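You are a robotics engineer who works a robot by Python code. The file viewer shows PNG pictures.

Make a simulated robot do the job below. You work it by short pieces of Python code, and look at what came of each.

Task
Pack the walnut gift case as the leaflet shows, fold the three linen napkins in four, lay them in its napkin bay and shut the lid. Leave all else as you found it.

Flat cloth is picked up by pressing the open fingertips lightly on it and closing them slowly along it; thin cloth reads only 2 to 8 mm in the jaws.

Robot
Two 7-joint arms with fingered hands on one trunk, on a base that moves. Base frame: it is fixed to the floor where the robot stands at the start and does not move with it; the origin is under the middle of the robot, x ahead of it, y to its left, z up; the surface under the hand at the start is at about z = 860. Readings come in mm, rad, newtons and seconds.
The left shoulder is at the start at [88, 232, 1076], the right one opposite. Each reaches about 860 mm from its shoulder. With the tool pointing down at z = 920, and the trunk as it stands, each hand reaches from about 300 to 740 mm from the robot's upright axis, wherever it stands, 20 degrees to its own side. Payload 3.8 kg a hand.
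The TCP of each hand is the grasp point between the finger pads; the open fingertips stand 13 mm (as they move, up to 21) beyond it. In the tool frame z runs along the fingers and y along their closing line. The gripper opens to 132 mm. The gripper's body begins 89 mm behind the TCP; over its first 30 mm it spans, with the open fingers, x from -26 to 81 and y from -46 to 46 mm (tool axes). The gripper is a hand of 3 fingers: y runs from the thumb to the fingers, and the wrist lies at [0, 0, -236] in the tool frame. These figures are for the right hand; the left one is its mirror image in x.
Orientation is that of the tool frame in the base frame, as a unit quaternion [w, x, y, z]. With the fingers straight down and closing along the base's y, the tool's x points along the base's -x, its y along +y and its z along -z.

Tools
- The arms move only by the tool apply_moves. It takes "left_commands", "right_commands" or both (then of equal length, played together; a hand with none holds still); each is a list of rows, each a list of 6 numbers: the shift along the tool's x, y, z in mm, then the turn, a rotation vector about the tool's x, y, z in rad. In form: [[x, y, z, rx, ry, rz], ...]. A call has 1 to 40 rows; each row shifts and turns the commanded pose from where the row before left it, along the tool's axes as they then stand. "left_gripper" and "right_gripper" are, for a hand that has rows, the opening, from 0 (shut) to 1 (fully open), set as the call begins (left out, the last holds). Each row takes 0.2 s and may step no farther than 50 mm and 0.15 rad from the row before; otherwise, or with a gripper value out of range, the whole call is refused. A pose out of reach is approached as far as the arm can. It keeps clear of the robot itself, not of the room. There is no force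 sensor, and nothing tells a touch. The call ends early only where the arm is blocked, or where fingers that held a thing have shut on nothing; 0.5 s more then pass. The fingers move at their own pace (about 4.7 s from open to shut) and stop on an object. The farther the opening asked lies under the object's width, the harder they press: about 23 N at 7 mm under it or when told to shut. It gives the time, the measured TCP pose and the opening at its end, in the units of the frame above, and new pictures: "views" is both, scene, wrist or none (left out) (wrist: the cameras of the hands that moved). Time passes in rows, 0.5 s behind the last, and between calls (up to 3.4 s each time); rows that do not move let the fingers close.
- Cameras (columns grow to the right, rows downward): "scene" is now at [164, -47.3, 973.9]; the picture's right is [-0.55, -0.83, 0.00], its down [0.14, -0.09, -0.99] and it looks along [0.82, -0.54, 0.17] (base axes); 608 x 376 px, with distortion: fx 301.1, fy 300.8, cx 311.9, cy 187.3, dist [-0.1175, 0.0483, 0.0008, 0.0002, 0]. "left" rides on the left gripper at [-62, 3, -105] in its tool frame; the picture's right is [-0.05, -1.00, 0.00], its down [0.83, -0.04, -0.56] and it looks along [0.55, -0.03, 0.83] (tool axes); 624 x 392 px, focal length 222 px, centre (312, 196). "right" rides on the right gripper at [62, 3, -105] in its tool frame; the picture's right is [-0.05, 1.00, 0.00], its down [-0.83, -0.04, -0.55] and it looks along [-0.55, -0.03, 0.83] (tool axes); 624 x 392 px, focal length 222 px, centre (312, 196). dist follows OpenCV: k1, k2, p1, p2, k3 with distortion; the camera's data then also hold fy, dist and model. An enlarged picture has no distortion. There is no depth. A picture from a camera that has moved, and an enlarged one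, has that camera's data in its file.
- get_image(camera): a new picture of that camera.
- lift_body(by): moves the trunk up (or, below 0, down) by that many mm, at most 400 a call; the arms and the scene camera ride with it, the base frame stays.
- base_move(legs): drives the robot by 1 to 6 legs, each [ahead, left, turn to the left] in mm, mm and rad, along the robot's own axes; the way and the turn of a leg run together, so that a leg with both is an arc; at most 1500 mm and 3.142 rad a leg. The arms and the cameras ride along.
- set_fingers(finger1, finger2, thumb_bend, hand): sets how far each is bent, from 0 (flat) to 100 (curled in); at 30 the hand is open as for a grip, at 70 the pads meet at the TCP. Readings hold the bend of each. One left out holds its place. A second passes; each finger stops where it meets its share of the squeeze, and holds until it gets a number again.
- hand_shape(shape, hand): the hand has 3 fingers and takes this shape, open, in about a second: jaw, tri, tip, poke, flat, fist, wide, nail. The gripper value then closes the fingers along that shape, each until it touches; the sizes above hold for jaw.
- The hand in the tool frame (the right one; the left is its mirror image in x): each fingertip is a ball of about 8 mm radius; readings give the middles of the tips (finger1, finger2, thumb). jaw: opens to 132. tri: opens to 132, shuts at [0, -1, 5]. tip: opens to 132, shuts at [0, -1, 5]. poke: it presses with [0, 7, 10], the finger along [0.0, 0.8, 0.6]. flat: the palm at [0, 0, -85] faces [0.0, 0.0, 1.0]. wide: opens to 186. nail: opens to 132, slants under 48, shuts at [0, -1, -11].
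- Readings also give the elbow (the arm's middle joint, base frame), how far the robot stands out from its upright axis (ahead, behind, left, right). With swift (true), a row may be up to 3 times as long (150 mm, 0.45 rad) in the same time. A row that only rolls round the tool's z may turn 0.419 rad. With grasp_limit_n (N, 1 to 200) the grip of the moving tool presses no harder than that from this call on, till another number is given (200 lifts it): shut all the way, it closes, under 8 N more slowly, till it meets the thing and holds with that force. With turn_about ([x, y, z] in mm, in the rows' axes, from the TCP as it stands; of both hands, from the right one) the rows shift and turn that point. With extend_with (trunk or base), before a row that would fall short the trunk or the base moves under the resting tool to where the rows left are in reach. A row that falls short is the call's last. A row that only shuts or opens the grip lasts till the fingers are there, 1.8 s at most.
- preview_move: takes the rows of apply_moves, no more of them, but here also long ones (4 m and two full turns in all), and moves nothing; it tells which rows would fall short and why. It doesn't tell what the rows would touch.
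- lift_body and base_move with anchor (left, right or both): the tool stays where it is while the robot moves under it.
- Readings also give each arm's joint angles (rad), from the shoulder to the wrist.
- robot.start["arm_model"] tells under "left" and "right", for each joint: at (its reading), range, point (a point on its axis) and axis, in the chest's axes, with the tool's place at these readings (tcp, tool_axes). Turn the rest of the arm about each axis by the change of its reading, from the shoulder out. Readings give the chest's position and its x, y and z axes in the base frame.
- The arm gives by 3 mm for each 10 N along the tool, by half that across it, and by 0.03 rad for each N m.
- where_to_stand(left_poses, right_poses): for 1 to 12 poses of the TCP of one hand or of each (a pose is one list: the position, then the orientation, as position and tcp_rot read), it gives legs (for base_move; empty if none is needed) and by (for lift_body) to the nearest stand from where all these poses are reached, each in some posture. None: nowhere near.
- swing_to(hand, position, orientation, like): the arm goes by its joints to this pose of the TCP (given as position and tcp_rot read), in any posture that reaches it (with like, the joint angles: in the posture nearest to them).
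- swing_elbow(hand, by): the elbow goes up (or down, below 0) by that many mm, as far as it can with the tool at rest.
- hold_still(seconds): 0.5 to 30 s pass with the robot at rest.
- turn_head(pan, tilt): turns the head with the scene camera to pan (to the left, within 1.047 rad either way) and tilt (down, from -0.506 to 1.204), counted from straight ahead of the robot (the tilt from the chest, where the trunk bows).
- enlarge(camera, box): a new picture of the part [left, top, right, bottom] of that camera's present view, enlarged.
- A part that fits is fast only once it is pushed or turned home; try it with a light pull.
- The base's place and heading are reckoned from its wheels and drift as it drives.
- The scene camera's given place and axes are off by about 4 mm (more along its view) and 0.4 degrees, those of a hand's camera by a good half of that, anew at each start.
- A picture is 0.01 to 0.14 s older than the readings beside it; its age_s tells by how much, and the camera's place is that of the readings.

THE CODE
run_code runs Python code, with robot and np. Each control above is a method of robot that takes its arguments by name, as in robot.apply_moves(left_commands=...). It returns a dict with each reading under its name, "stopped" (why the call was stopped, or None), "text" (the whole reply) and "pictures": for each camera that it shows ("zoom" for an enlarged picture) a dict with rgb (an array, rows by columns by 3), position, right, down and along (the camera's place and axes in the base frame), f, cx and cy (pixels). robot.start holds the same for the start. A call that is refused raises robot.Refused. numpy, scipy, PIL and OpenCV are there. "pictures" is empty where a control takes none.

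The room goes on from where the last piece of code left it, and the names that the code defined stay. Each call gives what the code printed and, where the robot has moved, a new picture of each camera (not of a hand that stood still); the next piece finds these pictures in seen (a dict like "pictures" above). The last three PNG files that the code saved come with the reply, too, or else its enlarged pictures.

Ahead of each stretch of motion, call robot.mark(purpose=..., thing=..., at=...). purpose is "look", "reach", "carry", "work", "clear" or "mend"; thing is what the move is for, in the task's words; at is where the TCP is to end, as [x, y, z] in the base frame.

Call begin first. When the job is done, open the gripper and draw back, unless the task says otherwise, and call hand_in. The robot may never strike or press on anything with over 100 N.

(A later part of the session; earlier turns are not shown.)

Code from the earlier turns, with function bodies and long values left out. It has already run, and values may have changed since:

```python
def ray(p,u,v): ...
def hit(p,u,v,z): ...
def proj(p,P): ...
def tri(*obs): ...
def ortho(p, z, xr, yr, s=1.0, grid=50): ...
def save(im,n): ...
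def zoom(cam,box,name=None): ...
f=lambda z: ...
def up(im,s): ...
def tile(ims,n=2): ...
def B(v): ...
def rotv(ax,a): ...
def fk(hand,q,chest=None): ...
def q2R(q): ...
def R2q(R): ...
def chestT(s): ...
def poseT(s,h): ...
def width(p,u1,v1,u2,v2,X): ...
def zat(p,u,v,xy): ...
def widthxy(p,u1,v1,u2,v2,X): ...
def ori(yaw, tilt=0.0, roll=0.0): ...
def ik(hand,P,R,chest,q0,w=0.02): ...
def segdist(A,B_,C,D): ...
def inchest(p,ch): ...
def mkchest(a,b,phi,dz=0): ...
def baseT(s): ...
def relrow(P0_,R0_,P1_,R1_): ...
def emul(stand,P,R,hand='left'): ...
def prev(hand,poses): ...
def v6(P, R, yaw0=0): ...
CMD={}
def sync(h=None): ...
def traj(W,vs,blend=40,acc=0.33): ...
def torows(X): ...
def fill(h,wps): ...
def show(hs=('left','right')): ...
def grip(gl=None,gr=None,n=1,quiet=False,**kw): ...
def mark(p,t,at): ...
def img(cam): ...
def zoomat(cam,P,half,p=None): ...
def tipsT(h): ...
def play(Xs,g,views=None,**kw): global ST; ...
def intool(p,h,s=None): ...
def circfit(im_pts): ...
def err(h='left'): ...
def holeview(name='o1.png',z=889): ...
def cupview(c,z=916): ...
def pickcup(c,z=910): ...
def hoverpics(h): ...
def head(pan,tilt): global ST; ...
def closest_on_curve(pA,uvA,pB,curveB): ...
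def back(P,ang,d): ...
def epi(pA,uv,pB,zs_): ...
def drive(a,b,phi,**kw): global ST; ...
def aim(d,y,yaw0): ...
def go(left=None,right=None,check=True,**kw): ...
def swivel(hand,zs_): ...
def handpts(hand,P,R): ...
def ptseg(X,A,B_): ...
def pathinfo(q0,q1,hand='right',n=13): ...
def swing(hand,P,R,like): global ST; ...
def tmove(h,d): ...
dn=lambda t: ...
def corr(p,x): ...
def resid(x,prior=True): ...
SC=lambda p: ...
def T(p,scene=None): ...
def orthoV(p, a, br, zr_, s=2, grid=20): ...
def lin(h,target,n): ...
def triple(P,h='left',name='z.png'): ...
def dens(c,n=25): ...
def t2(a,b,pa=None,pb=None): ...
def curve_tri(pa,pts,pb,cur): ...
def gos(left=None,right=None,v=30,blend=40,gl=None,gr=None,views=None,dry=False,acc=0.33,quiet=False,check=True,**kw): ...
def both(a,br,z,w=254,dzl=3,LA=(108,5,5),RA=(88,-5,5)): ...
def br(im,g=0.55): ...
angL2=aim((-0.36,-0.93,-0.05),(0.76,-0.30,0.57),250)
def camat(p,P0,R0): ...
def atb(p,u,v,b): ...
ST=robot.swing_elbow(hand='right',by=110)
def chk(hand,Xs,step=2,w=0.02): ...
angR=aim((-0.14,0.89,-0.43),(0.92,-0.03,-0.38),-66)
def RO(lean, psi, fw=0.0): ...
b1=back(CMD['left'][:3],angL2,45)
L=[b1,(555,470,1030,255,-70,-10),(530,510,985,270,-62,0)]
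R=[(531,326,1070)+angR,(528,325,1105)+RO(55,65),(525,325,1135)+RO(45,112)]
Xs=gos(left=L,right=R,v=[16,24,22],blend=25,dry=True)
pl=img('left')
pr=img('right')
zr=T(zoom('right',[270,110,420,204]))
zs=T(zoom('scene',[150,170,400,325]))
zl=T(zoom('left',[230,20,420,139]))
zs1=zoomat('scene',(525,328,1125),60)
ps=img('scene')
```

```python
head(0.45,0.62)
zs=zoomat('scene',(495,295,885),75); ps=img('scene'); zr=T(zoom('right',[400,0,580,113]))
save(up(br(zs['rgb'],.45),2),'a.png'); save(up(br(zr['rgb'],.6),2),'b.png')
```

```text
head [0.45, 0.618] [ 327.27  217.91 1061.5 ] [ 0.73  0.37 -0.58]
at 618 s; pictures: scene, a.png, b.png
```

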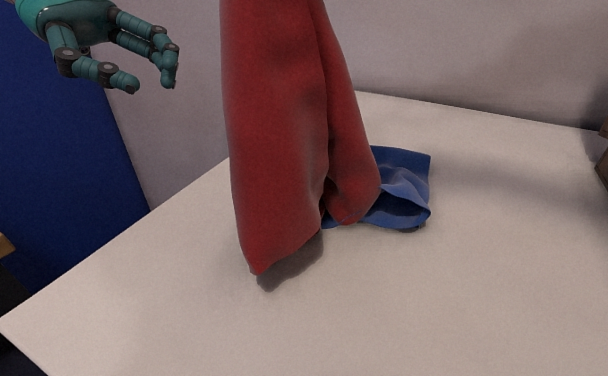

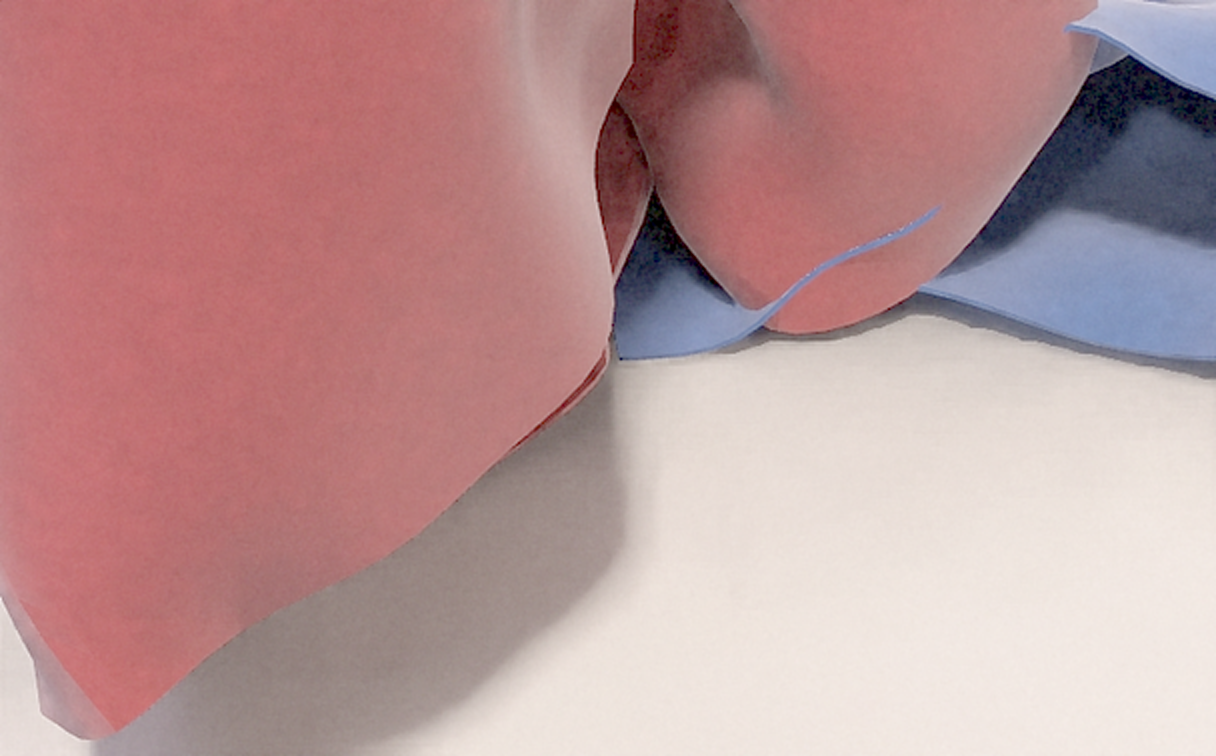

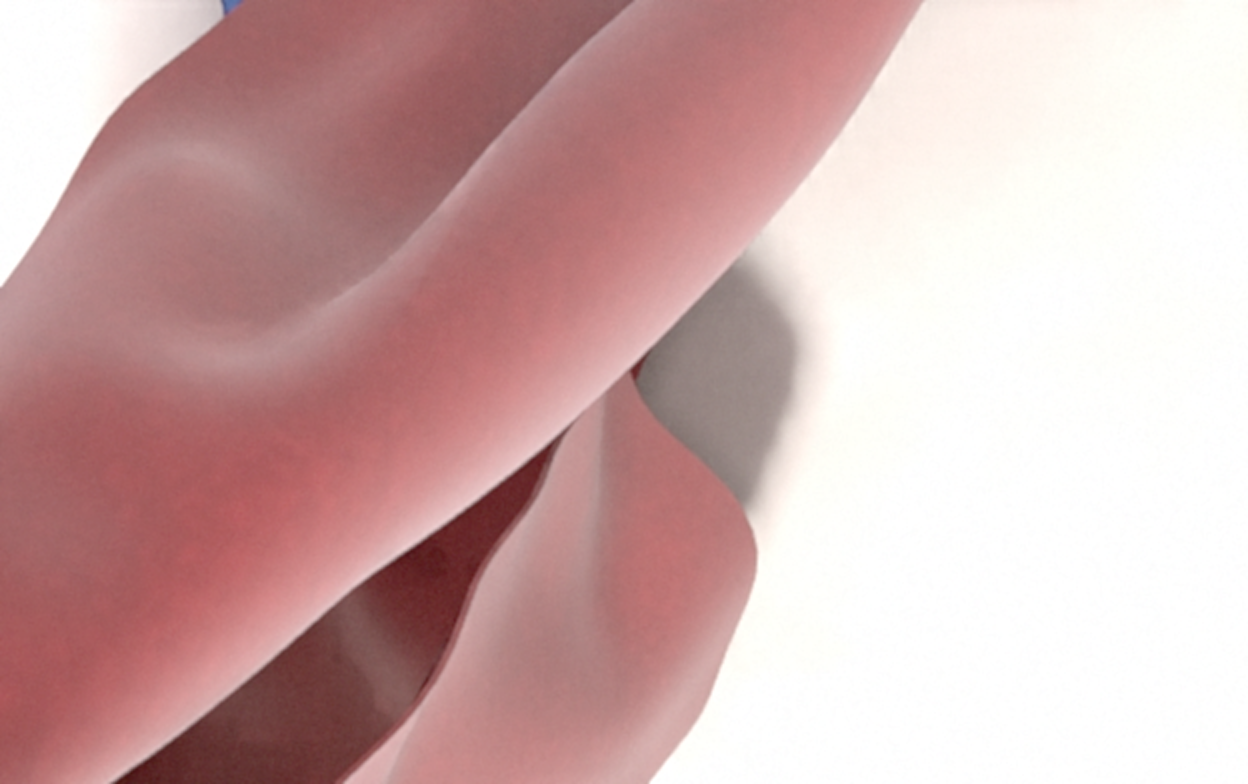

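```python
oR=RO(45,105)
R=[(472,345,1130)+oR,(478,345,1090)+oR,(540,348,1042)+oR,(640,350,1015)+oR]
Xs=gos(right=R,v=[18,14,16,16],blend=20,dry=True); chk('right',Xs['right'],5)
mark('work','red napkin',(640,350,1015))
gos(right=R,v=[18,14,16,16],blend=20)
ps=img('scene'); pl=img('left'); zs=zoomat('scene',(480,330,880),130); zl=zoomat('left',(500,330,880),130)
save(up(br(zs['rgb'],.55),2),'a.png'); save(up(br(zl['rgb'],.8),2),'b.png')
```

```text
18 rows: every row is in reach
right 
[ 525.  325. 1135. -196.  -15.   43.] [ 2.38  0.76 -1.91  1.84  2.77 -0.43  2.82] 0.0 elbow [ 421. -100. 1411.] leaf 320
[ 476.  345. 1106. -191.  -11.   44.] [ 2.44  0.68 -1.95  1.99  2.72 -0.23  2.82] 0.0 elbow [ 414.  -73. 1423.] leaf 337
[ 528.  347. 1052. -191.  -11.   44.] [ 2.24  0.62 -1.94  1.83  2.67 -0.25  2.71] 0.0 elbow [ 453.  -67. 1369.] leaf 303
[ 602.  349. 1025. -191.  -11.   44.] [ 2.06  0.56 -1.87  1.53  2.66 -0.44  2.55] 0.0 elbow [ 480.  -63. 1312.] leaf 268
[ 640.  350. 1015. -191.  -11.   44.] [ 1.98  0.51 -1.83  1.34  2.67 -0.55  2.47] 0.0 elbow [ 489.  -54. 1284.] leaf 258
right at [ 640.2  349.9 1015.6 -190.9  -10.5   44.3] err [ 0.2 -0.1  0.6 -0.2  0.   0.3] w 0.0 q [ 1.95  0.53 -1.76  1.35  2.56 -0.56  2.55] elbow [ 492.  -61. 1274.] tips [[12.3, 0.3, 3.9], [-11.2, 3.9, 5.6], [0.2, 2.7, 0.9]]
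t 621.6 stopped None chest [ 131.  177. 1179.]
at 622 s; pictures: scene, right, a.png, b.png
```

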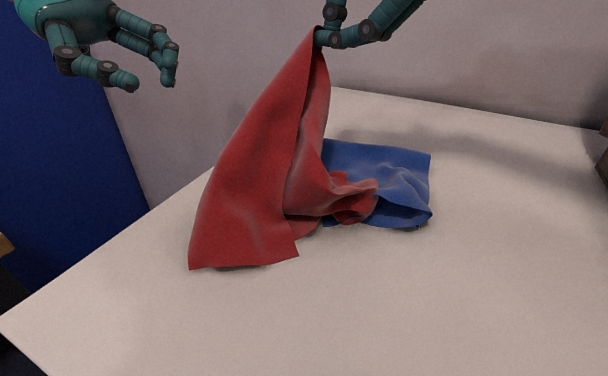

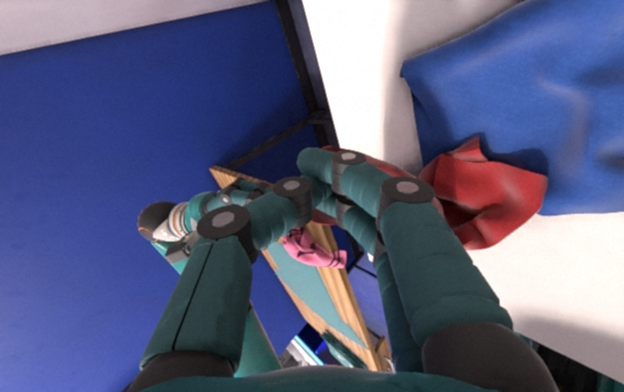

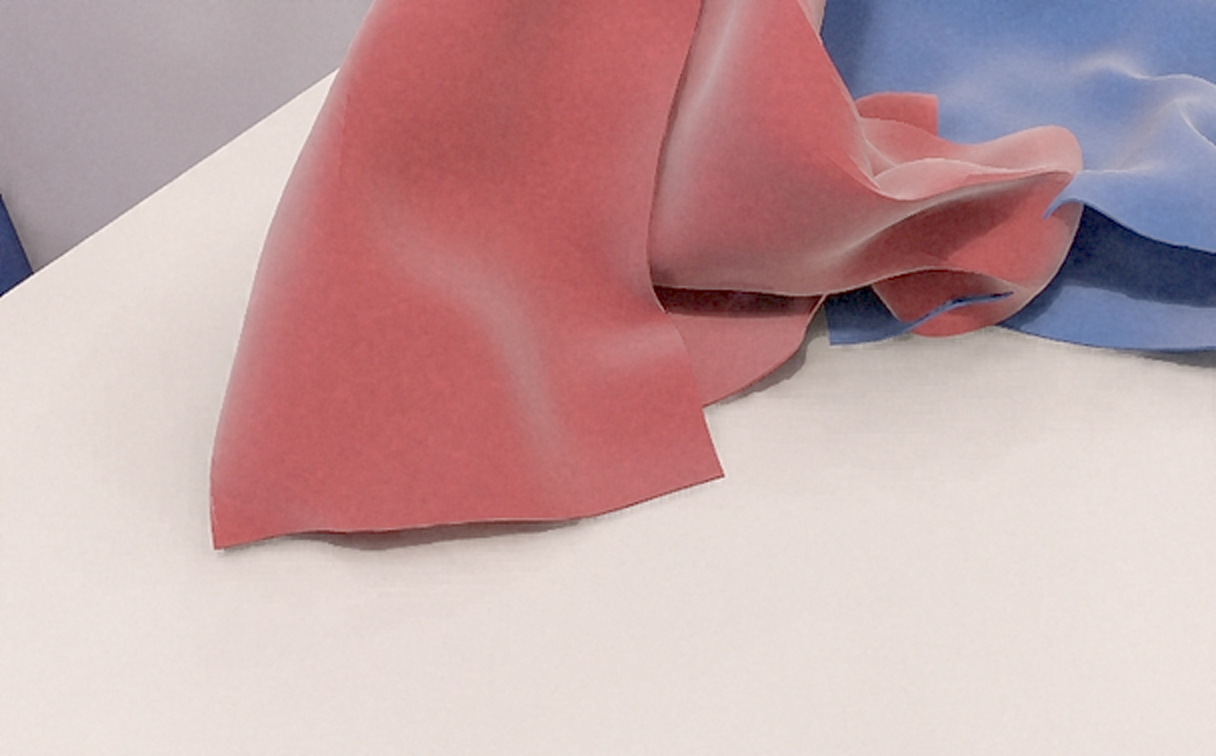

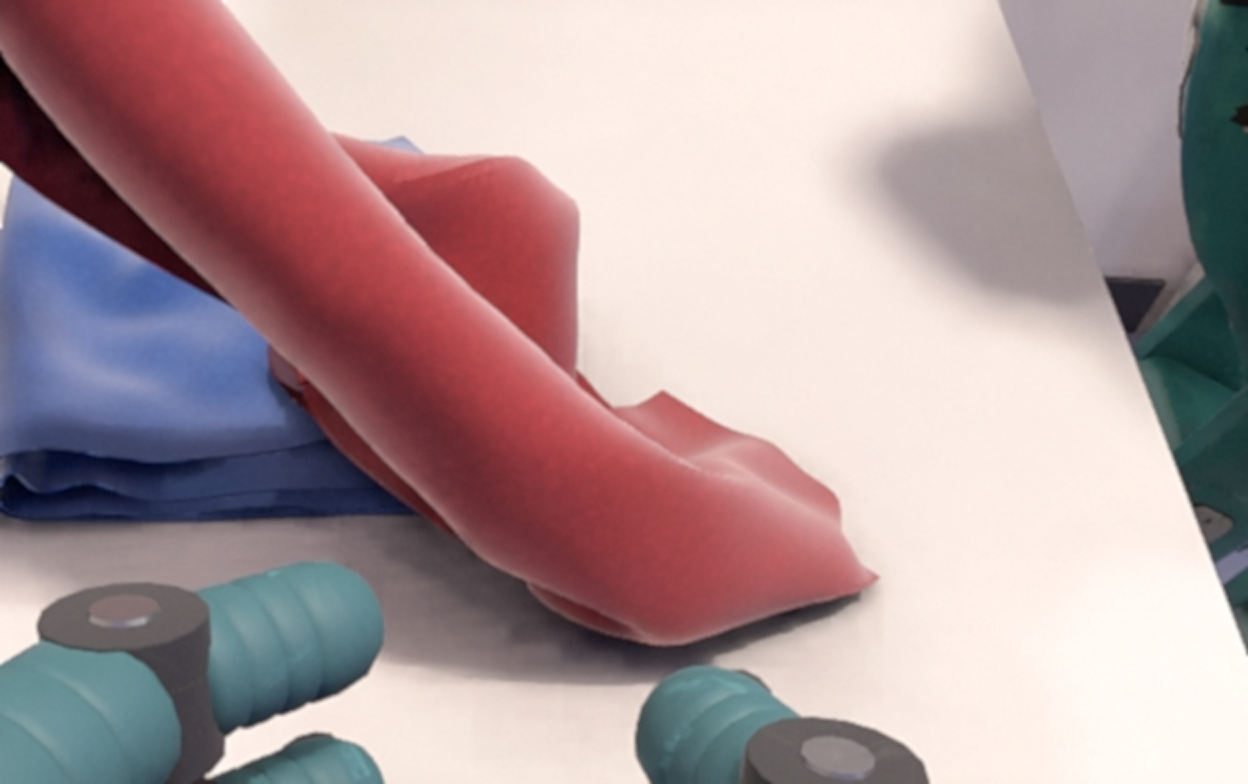

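```python
print('D',t2((724,476),(664,391),zs,zl)); print('fold',t2((215,548),(878,577),zs,zl))
for u,v in [(724,476),(705,405),(580,518),(440,525),(215,548),(760,378),(805,335),(830,343),(670,320)]: print((u,v),hit(zs,u/2,v/2,864).round(0))
save(ortho(img('scene'),865,(400,620),(220,460),4,20),'a.png')
```

```text
D (array([482.58, 307.56, 860.18]), [2.0, 2.0])
fold (array([425.4 , 380.06, 862.9 ]), [3.0, 3.0])
(724, 476) [477. 306. 864.]
(705, 405) [492. 319. 864.]
(580, 518) [457. 325. 864.]
(440, 525) [444. 347. 864.]
(215, 548) [422. 381. 864.]
(760, 378) [504. 312. 864.]
(805, 335) [519. 310. 864.]
(830, 343) [520. 304. 864.]
(670, 320) [511. 338. 864.]
at 622 s; pictures: a.png
```

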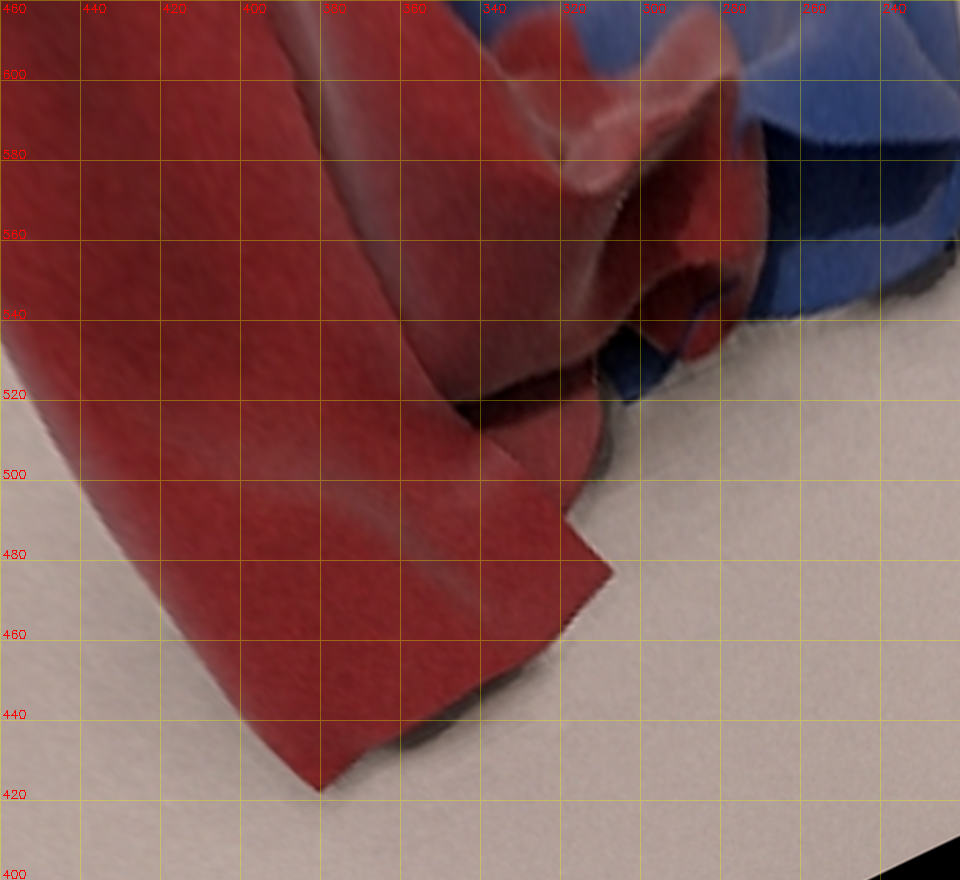

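```python
ch=chestT(ST)
for tgt in (390,210):
    q=np.array(ST['left_joint angles'])
    for t in np.linspace(0.1,1,8):
        q,e,er=ik('left',np.array([530,510,985])*(1-t)+t*np.array([464,337,880]),ori(270+t*(tgt-270),-62*(1-t),0),ch,q)
    print(tgt,q.round(2),round(e,1),round(er,2),fk('left',q,ch)[2][3].round(0))
    for t in np.linspace(0.1,1,8):
        q,e,er=ik('left',np.array([464,337,880])*(1-t)+t*np.array([545,485,1110]),ori(tgt-120*t,0,0),ch,q)
    print('   fold',q.round(2),round(e,1),round(er,2))
gos(left=[(480,400,960,330,-25,0),(464,337,910,390,0,0),(464,337,879,390,0,0)],dry=True);
```

```text
390 [-1.15  2.57  1.03  2.1   1.91 -0.79  3.  ] 31.3 0.23 [ 359.  618. 1300.]
   fold [-1.05  2.34  1.48  1.73  2.01 -1.6   0.7 ] 0.0 0.0
210 [ 1.01  0.94 -0.94  2.27  1.27 -1.74  0.37] 0.0 0.0 [ 391.  624. 1075.]
   fold [ 1.32  1.31 -0.59  1.88  1.77 -2.01 -2.23] 0.0 0.0
26 rows: left hand would fall short: row 13, 14, 23, 24 (row 13: joint 4 at its end (1 is at the shoulder); short by 9.0 mm and 0.087 rad; another posture of the arm reaches the last pose; with extend_with the robot looks for a place from which the rows are in reach)
left
at 622 s; pictures: scene
```

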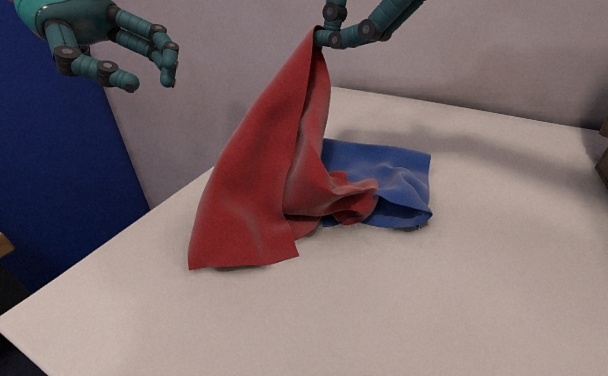

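```python
oL=(210,13,-1.5)
L=[(495,420,960,240,-20,0),(468,348,915)+oL]
Xs=gos(left=L,v=[28,22],dry=True)
mark('reach','red napkin',(457,367,879))
gos(left=L,v=[28,22],gl=42)
zl=zoomat('left',(468,335,864),150); zs=zoomat('scene',(470,335,870),110)
save(up(br(zs['rgb'],.55),2),'a.png'); save(up(br(zl['rgb'],.8),2),'b.png'); save(ortho(zl,864,(400,540),(280,420),6,20),'c.png'); print(tipsT('left').round(1))
```

```text
21 rows: every row is in reach
left 
left at [467.1 347.6 914.7 210.   13.2  -1.3] err [-0.9 -0.4 -0.3  0.   0.2  0.2] w 41.8 q [ 1.17  0.99 -1.05  2.44  1.17 -1.78  0.55] elbow [ 407.  624. 1118.] tips [[-11.2, 29.0, 4.9], [11.8, 29.6, 4.4], [0.4, -30.4, 3.9]]
t 626.7 stopped None chest [ 131.  177. 1180.]
[[473.1 317.4 908. ]
 [492.7 328.  913.8]
 [453.2 374.6 910.3]]
at 627 s; pictures: scene, left, a.png, b.png, c.png
```

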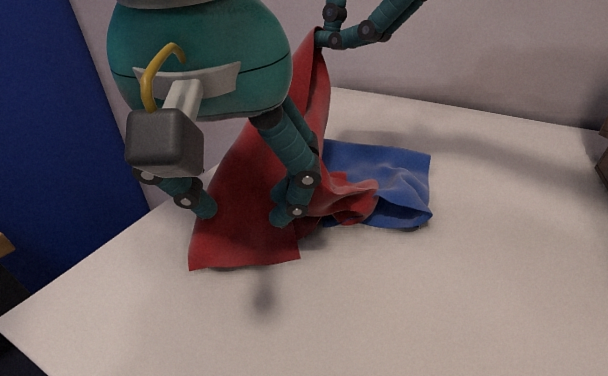

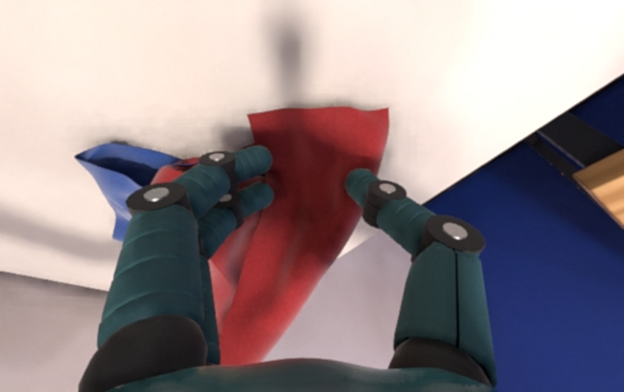

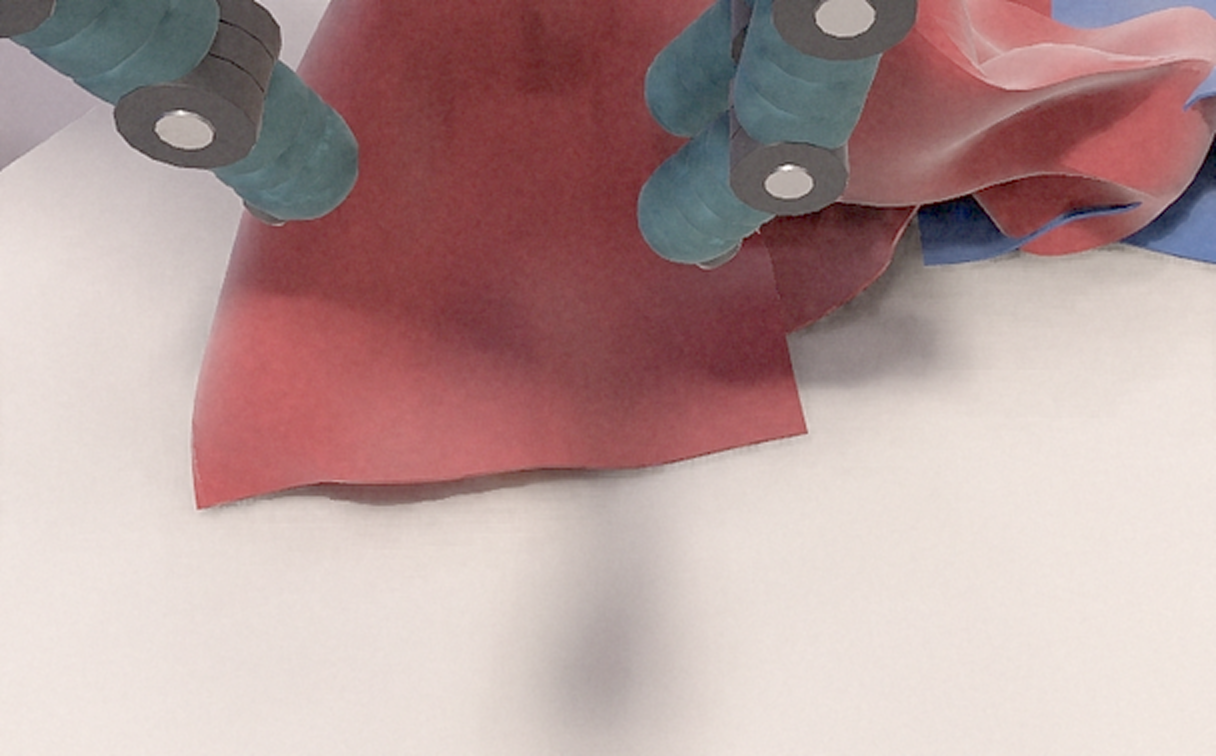

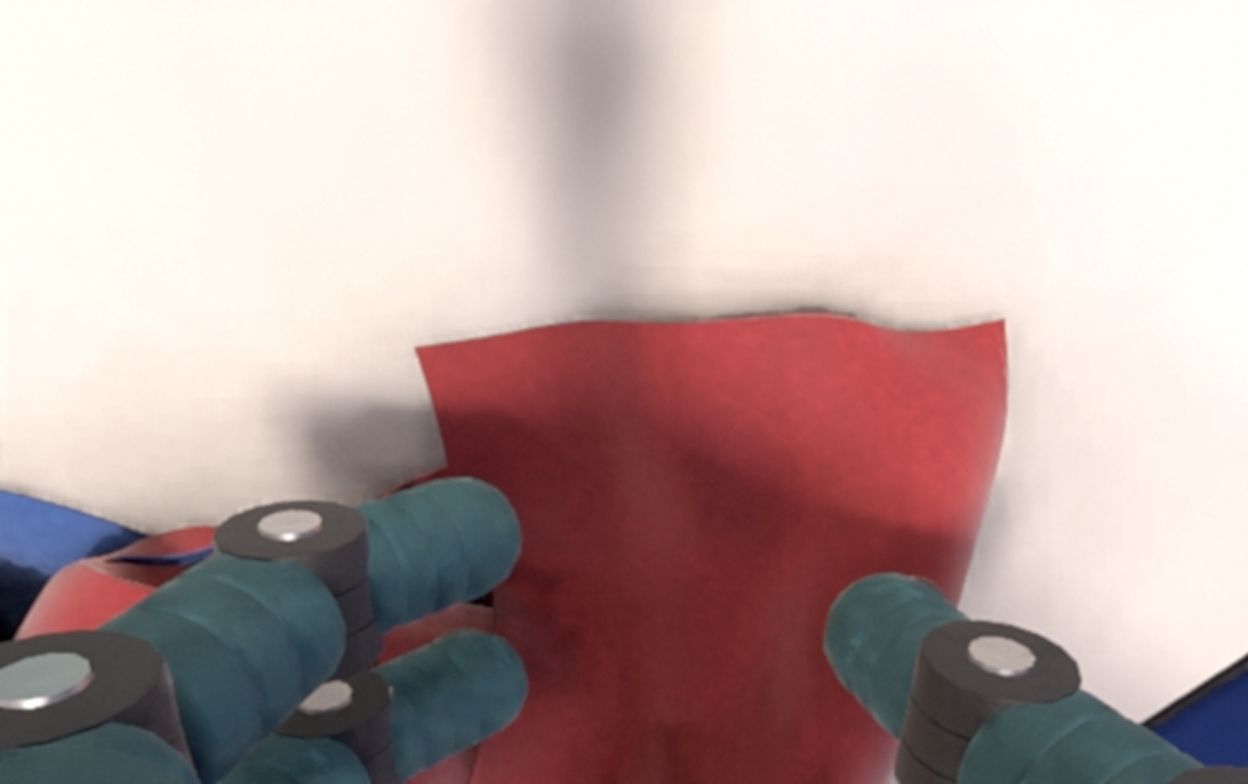

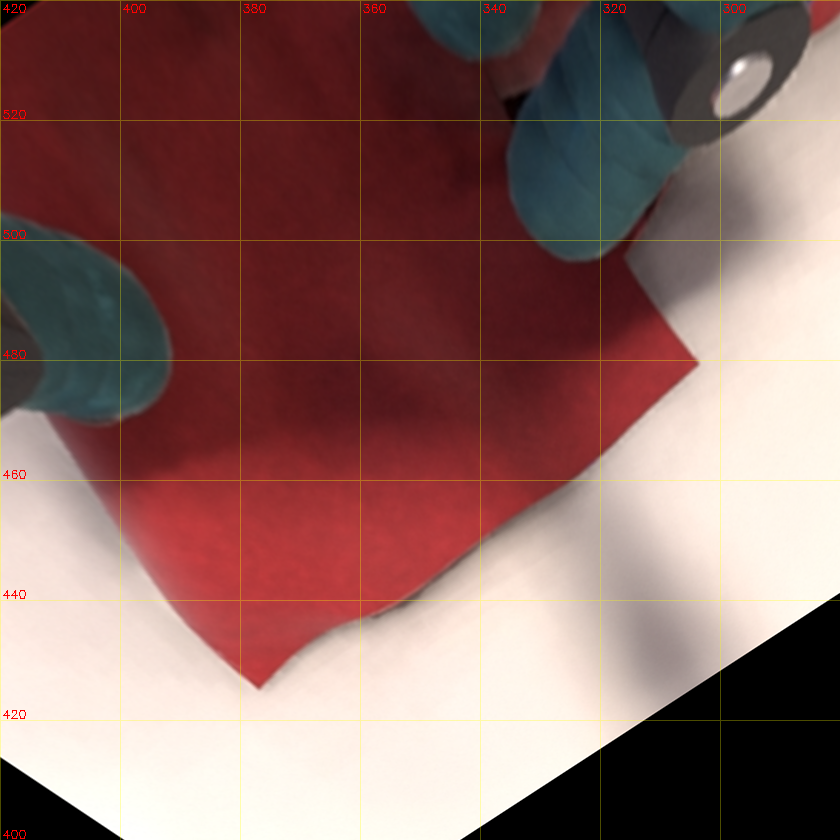

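```python
gos(left=[(470.5,346,890)+oL,(470.5,346,878.5)+oL],v=[10,5],blend=5,quiet=True); print(err().round(1),tipsT('left').round(1))
z0=zoomat('left',(468,335,866),150); z1=zoomat('scene',(470,335,870),110)
save(up(br(z0['rgb'],.7),2),'a.png'); save(up(br(z1['rgb'],.55),2),'b.png')
```

```text
[-1.5 -1.   0.7  0.1 -0.1  0.2] [[474.9 314.8 872.6]
 [494.5 325.5 878.2]
 [455.  371.9 874.8]]
at 628 s; pictures: scene, left, a.png, b.png
```

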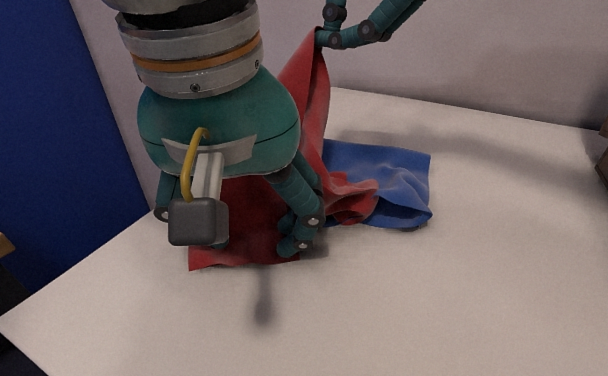

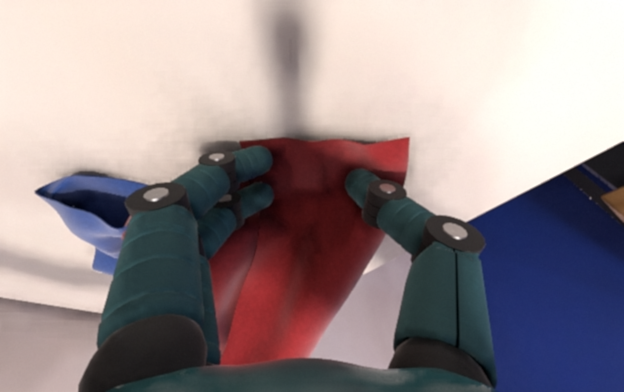

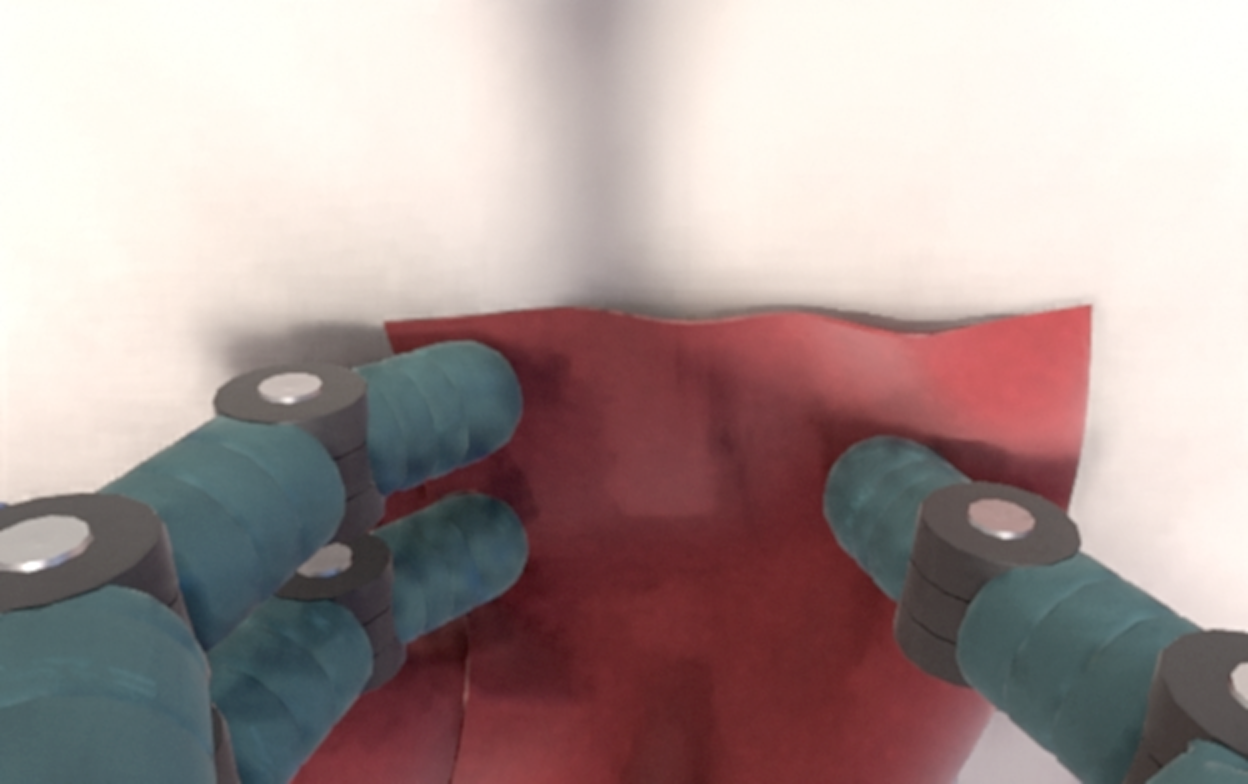

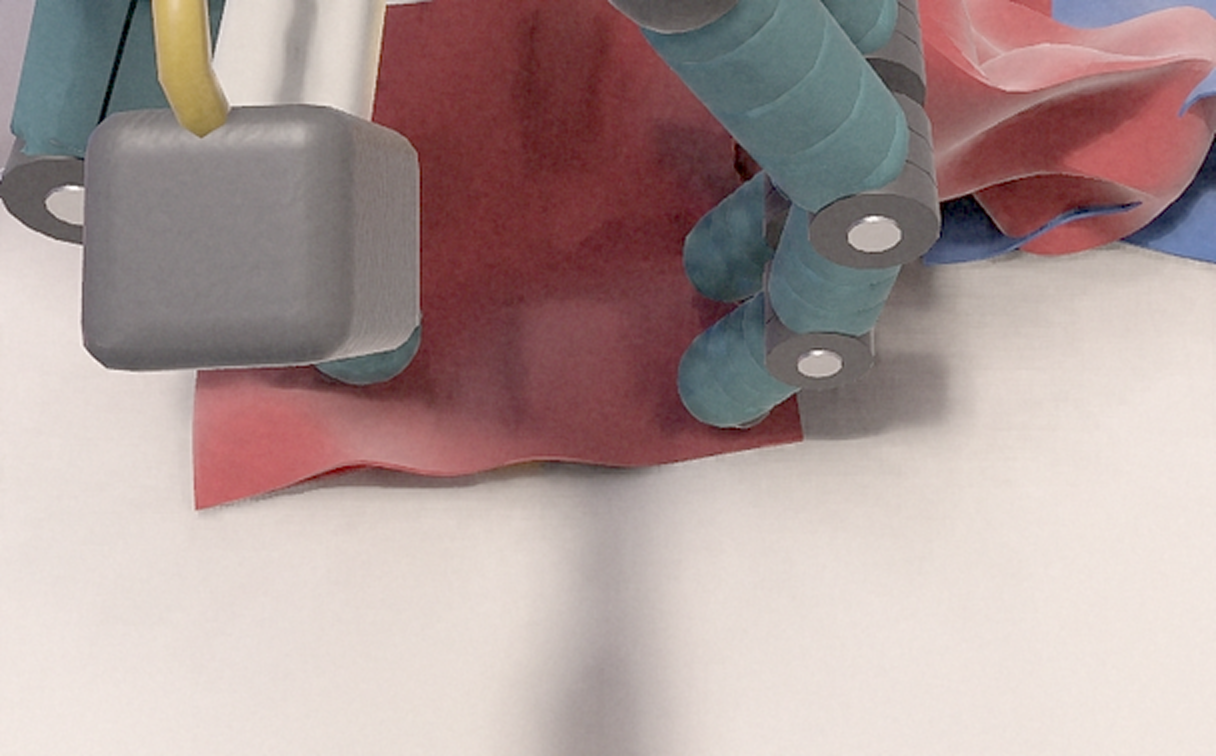

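```python
u=np.array([-0.5,0.866]); X=lin('left',(470.5+23*u[0],346+23*u[1],878.2,210,13,-2.3),8); X=np.vstack([X,[X[-1]]*2])
play({'left':X},{'left':0}); show(['left'])
z0=zoomat('left',(460,360,870),130); z1=zoomat('scene',(465,350,870),110)
save(up(br(z0['rgb'],.7),2),'a.png'); save(up(br(z1['rgb'],.55),2),'b.png')
```

```text
left at [458.5 365.5 879.9 210.1  13.   -2.2] err [-0.5 -0.5  1.7  0.1 -0.   0.1] w 0.0 q [ 1.07  1.05 -1.1   2.46  1.05 -1.7   0.51] elbow [ 382.  645. 1104.] tips [[-12.4, 7.0, 5.5], [12.4, 4.9, 6.6], [-0.4, -8.4, 5.5]]
t 630.7 stopped None chest [ 131.  177. 1180.]
at 631 s; pictures: scene, left, a.png, b.png
```

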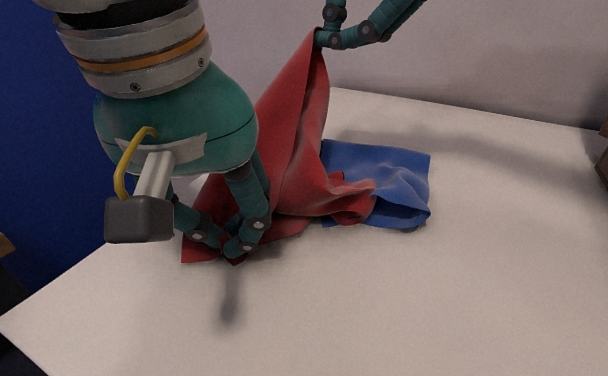

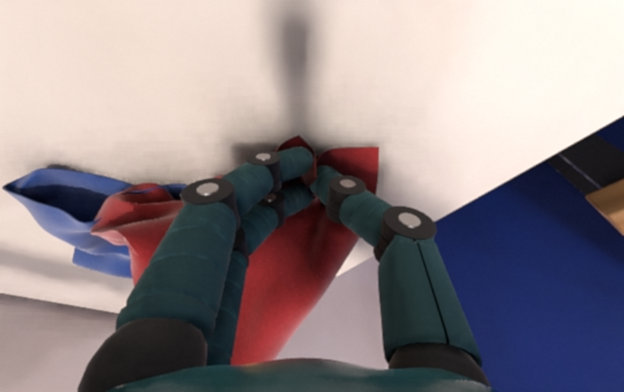

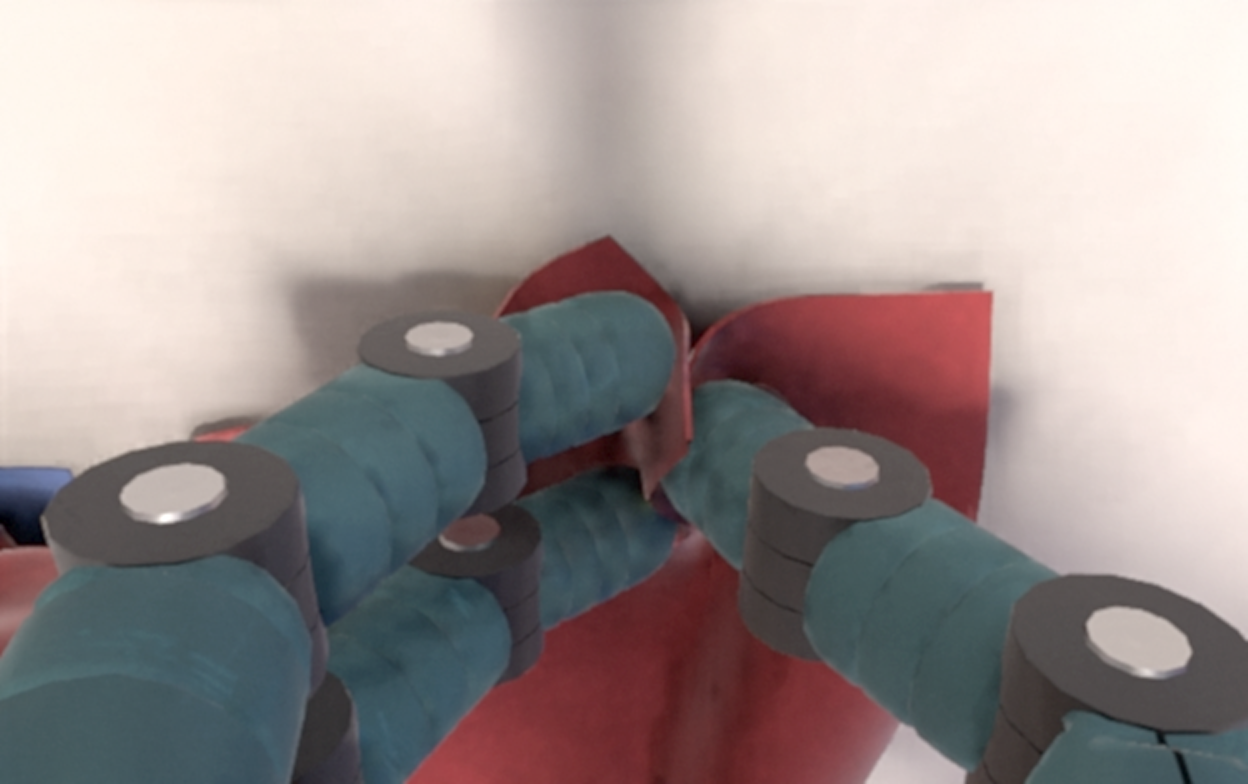

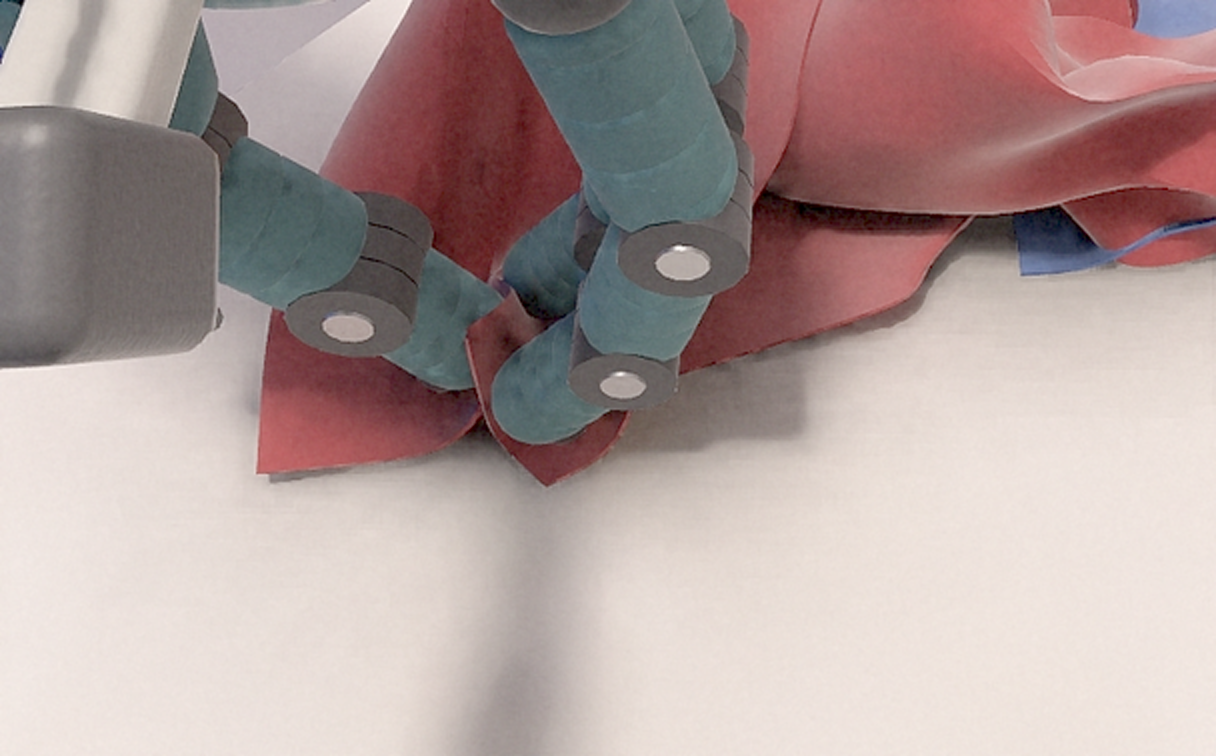

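```python
mark('work','red napkin',(545,478,1095))
gos(left=[(459,368,905,208,12,-2),(478,405,985,175,6,0)],right=[(632,340,1022)+oR,(600,290,1065)+oR],v=[12,24],blend=15)
ps=img('scene'); pl=img('left'); 
save(up(br(ps['rgb'],.6),2),'a.png'); save(up(br(pl['rgb'],.8),2),'b.png')
```

```text
left at [476.4 405.3 984.9 175.    5.8   0.2] err [-1.6  0.3 -0.1 -0.  -0.2  0.2] w 0.0 q [ 1.22  1.33 -0.86  2.38  1.57 -1.62 -0.35] elbow [ 348.  686. 1194.] tips [[-12.4, 5.7, 5.4], [11.5, 4.2, 6.3], [0.4, -7.3, 4.6]]
right at [ 599.4  290.3 1065.4 -190.9  -10.5   44.3] err [-0.6  0.3  0.4 -0.2  0.   0.3] w 0.0 q [ 2.06  0.78 -1.79  1.67  2.54 -0.53  2.64] elbow [ 466. -129. 1325.] tips [[12.3, 0.3, 3.9], [-11.2, 3.9, 5.6], [0.2, 2.7, 0.9]]
t 633.5 stopped None chest [ 131.  177. 1180.]
at 634 s; pictures: scene, right, left, a.png, b.png
```

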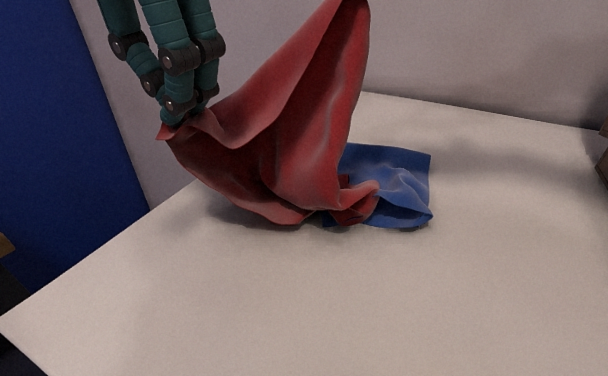

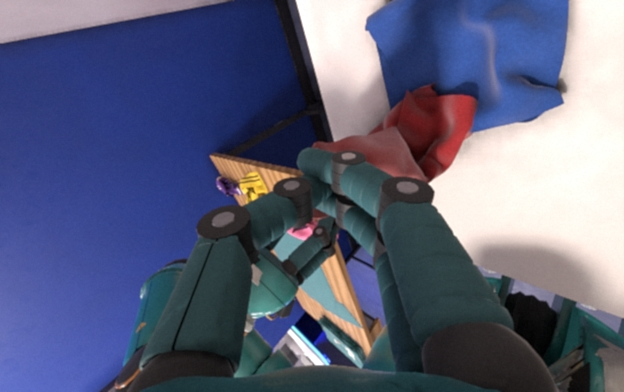

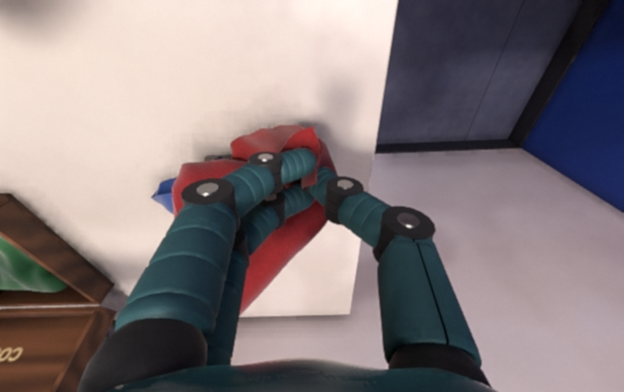

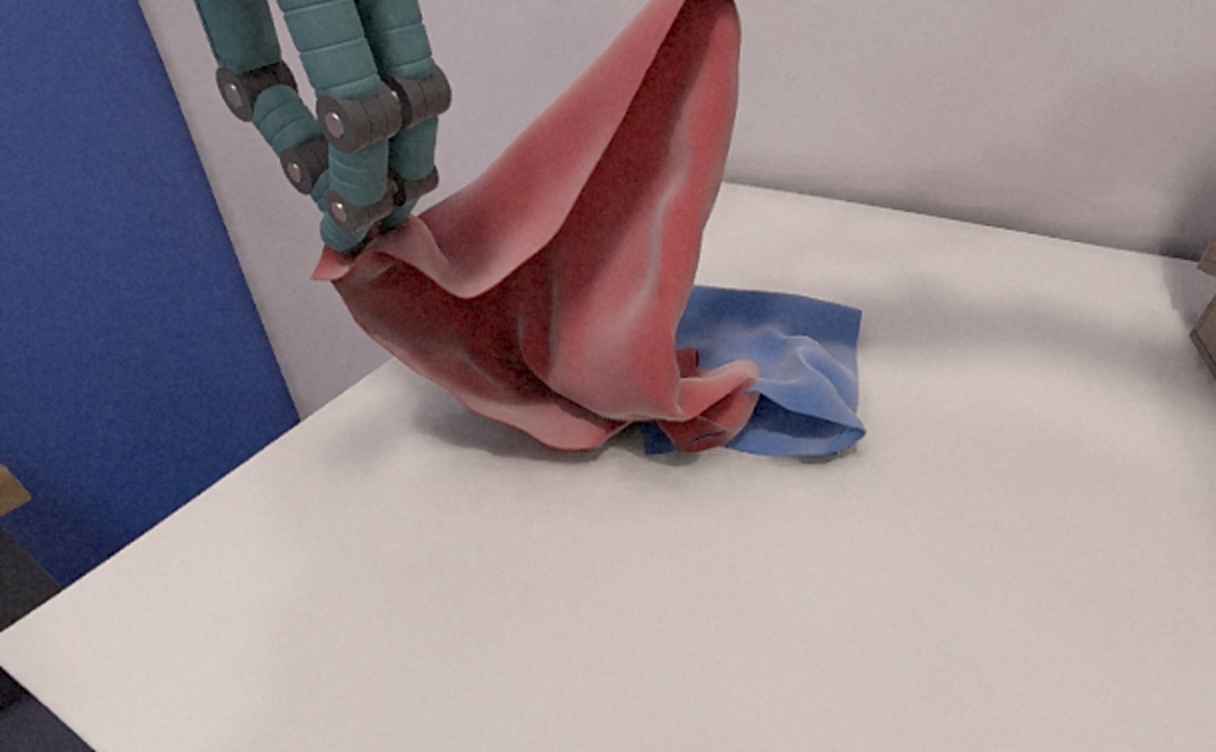

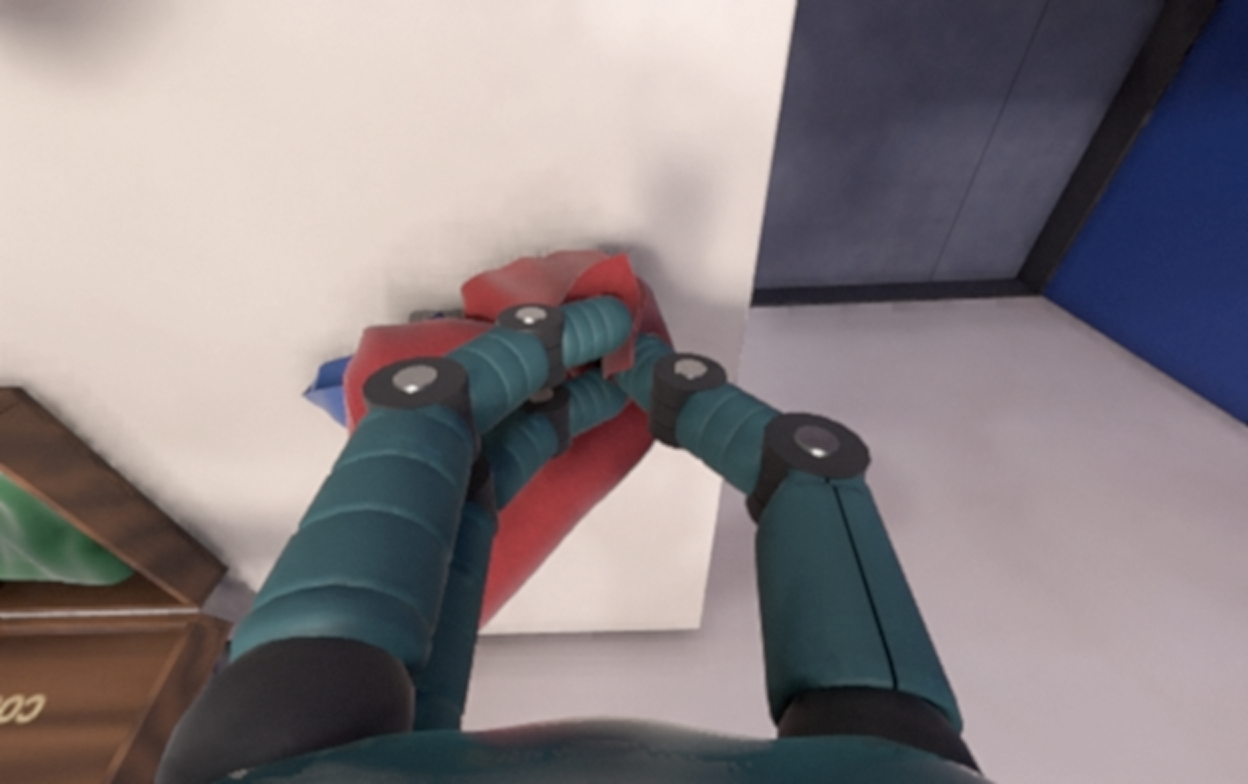

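```python
oL2=(105,5,5)
L=[(510,445,1050,135,5,3),(545,478,1103)+oL2]; R=[(570,258,1102)+oR,(545,232,1135)+RO(45,110)]
Xs=gos(left=L,right=R,v=[26,22],dry=True); chk('right',Xs['right'],6)
gos(left=L,right=R,v=[26,22])
ps=img('scene'); pl=img('left'); pr=img('right')
save(up(br(ps['rgb'],.6),2),'a.png'); save(up(br(pl['rgb'],.8),2),'b.png'); save(up(br(pr['rgb'],.8),2),'c.png')
```

```text
17 rows: every row is in reach
left 
[ 600.  290. 1065. -191.  -11.   44.] [ 2.05  0.77 -1.79  1.67  2.54 -0.54  2.63] 0.0 elbow [ 467. -129. 1325.] leaf 241
[ 581.  270. 1088. -191.  -11.   44.] [ 2.11  0.86 -1.79  1.77  2.54 -0.54  2.66] 0.0 elbow [ 451. -152. 1344.] leaf 247
[ 560.  247. 1116. -192.  -12.   44.] [ 2.18  0.97 -1.81  1.87  2.56 -0.56  2.72] 0.0 elbow [ 429. -177. 1364.] leaf 259
[ 545.  232. 1135. -194.  -14.   43.] [ 2.23  1.04 -1.82  1.93  2.58 -0.58  2.78] 0.0 elbow [ 413. -193. 1376.] leaf 269
left at [ 543.3  477.7 1102.3  105.1    5.     5.2] err [-1.7 -0.3 -0.7  0.1  0.   0.2] w 0.0 q [ 1.32  1.45 -0.68  2.    1.81 -1.77 -1.98] elbow [ 323.  697. 1237.] tips [[-12.4, 5.7, 5.4], [11.5, 4.2, 6.3], [-0.1, -6.3, 4.6]]
right at [ 544.8  233.3 1134.2 -194.6  -13.8   43. ] err [-0.2  1.3 -0.8 -0.1  0.2 -0.3] w 0.0 q [ 2.25  1.03 -1.83  1.94  2.6  -0.57  2.77] elbow [ 412. -191. 1379.] tips [[12.3, 0.3, 3.9], [-11.2, 3.9, 5.6], [0.2, 2.7, 0.9]]
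t 637.3 stopped None chest [ 131.  177. 1179.]
at 638 s; pictures: scene, right, left, a.png, b.png, c.png
```

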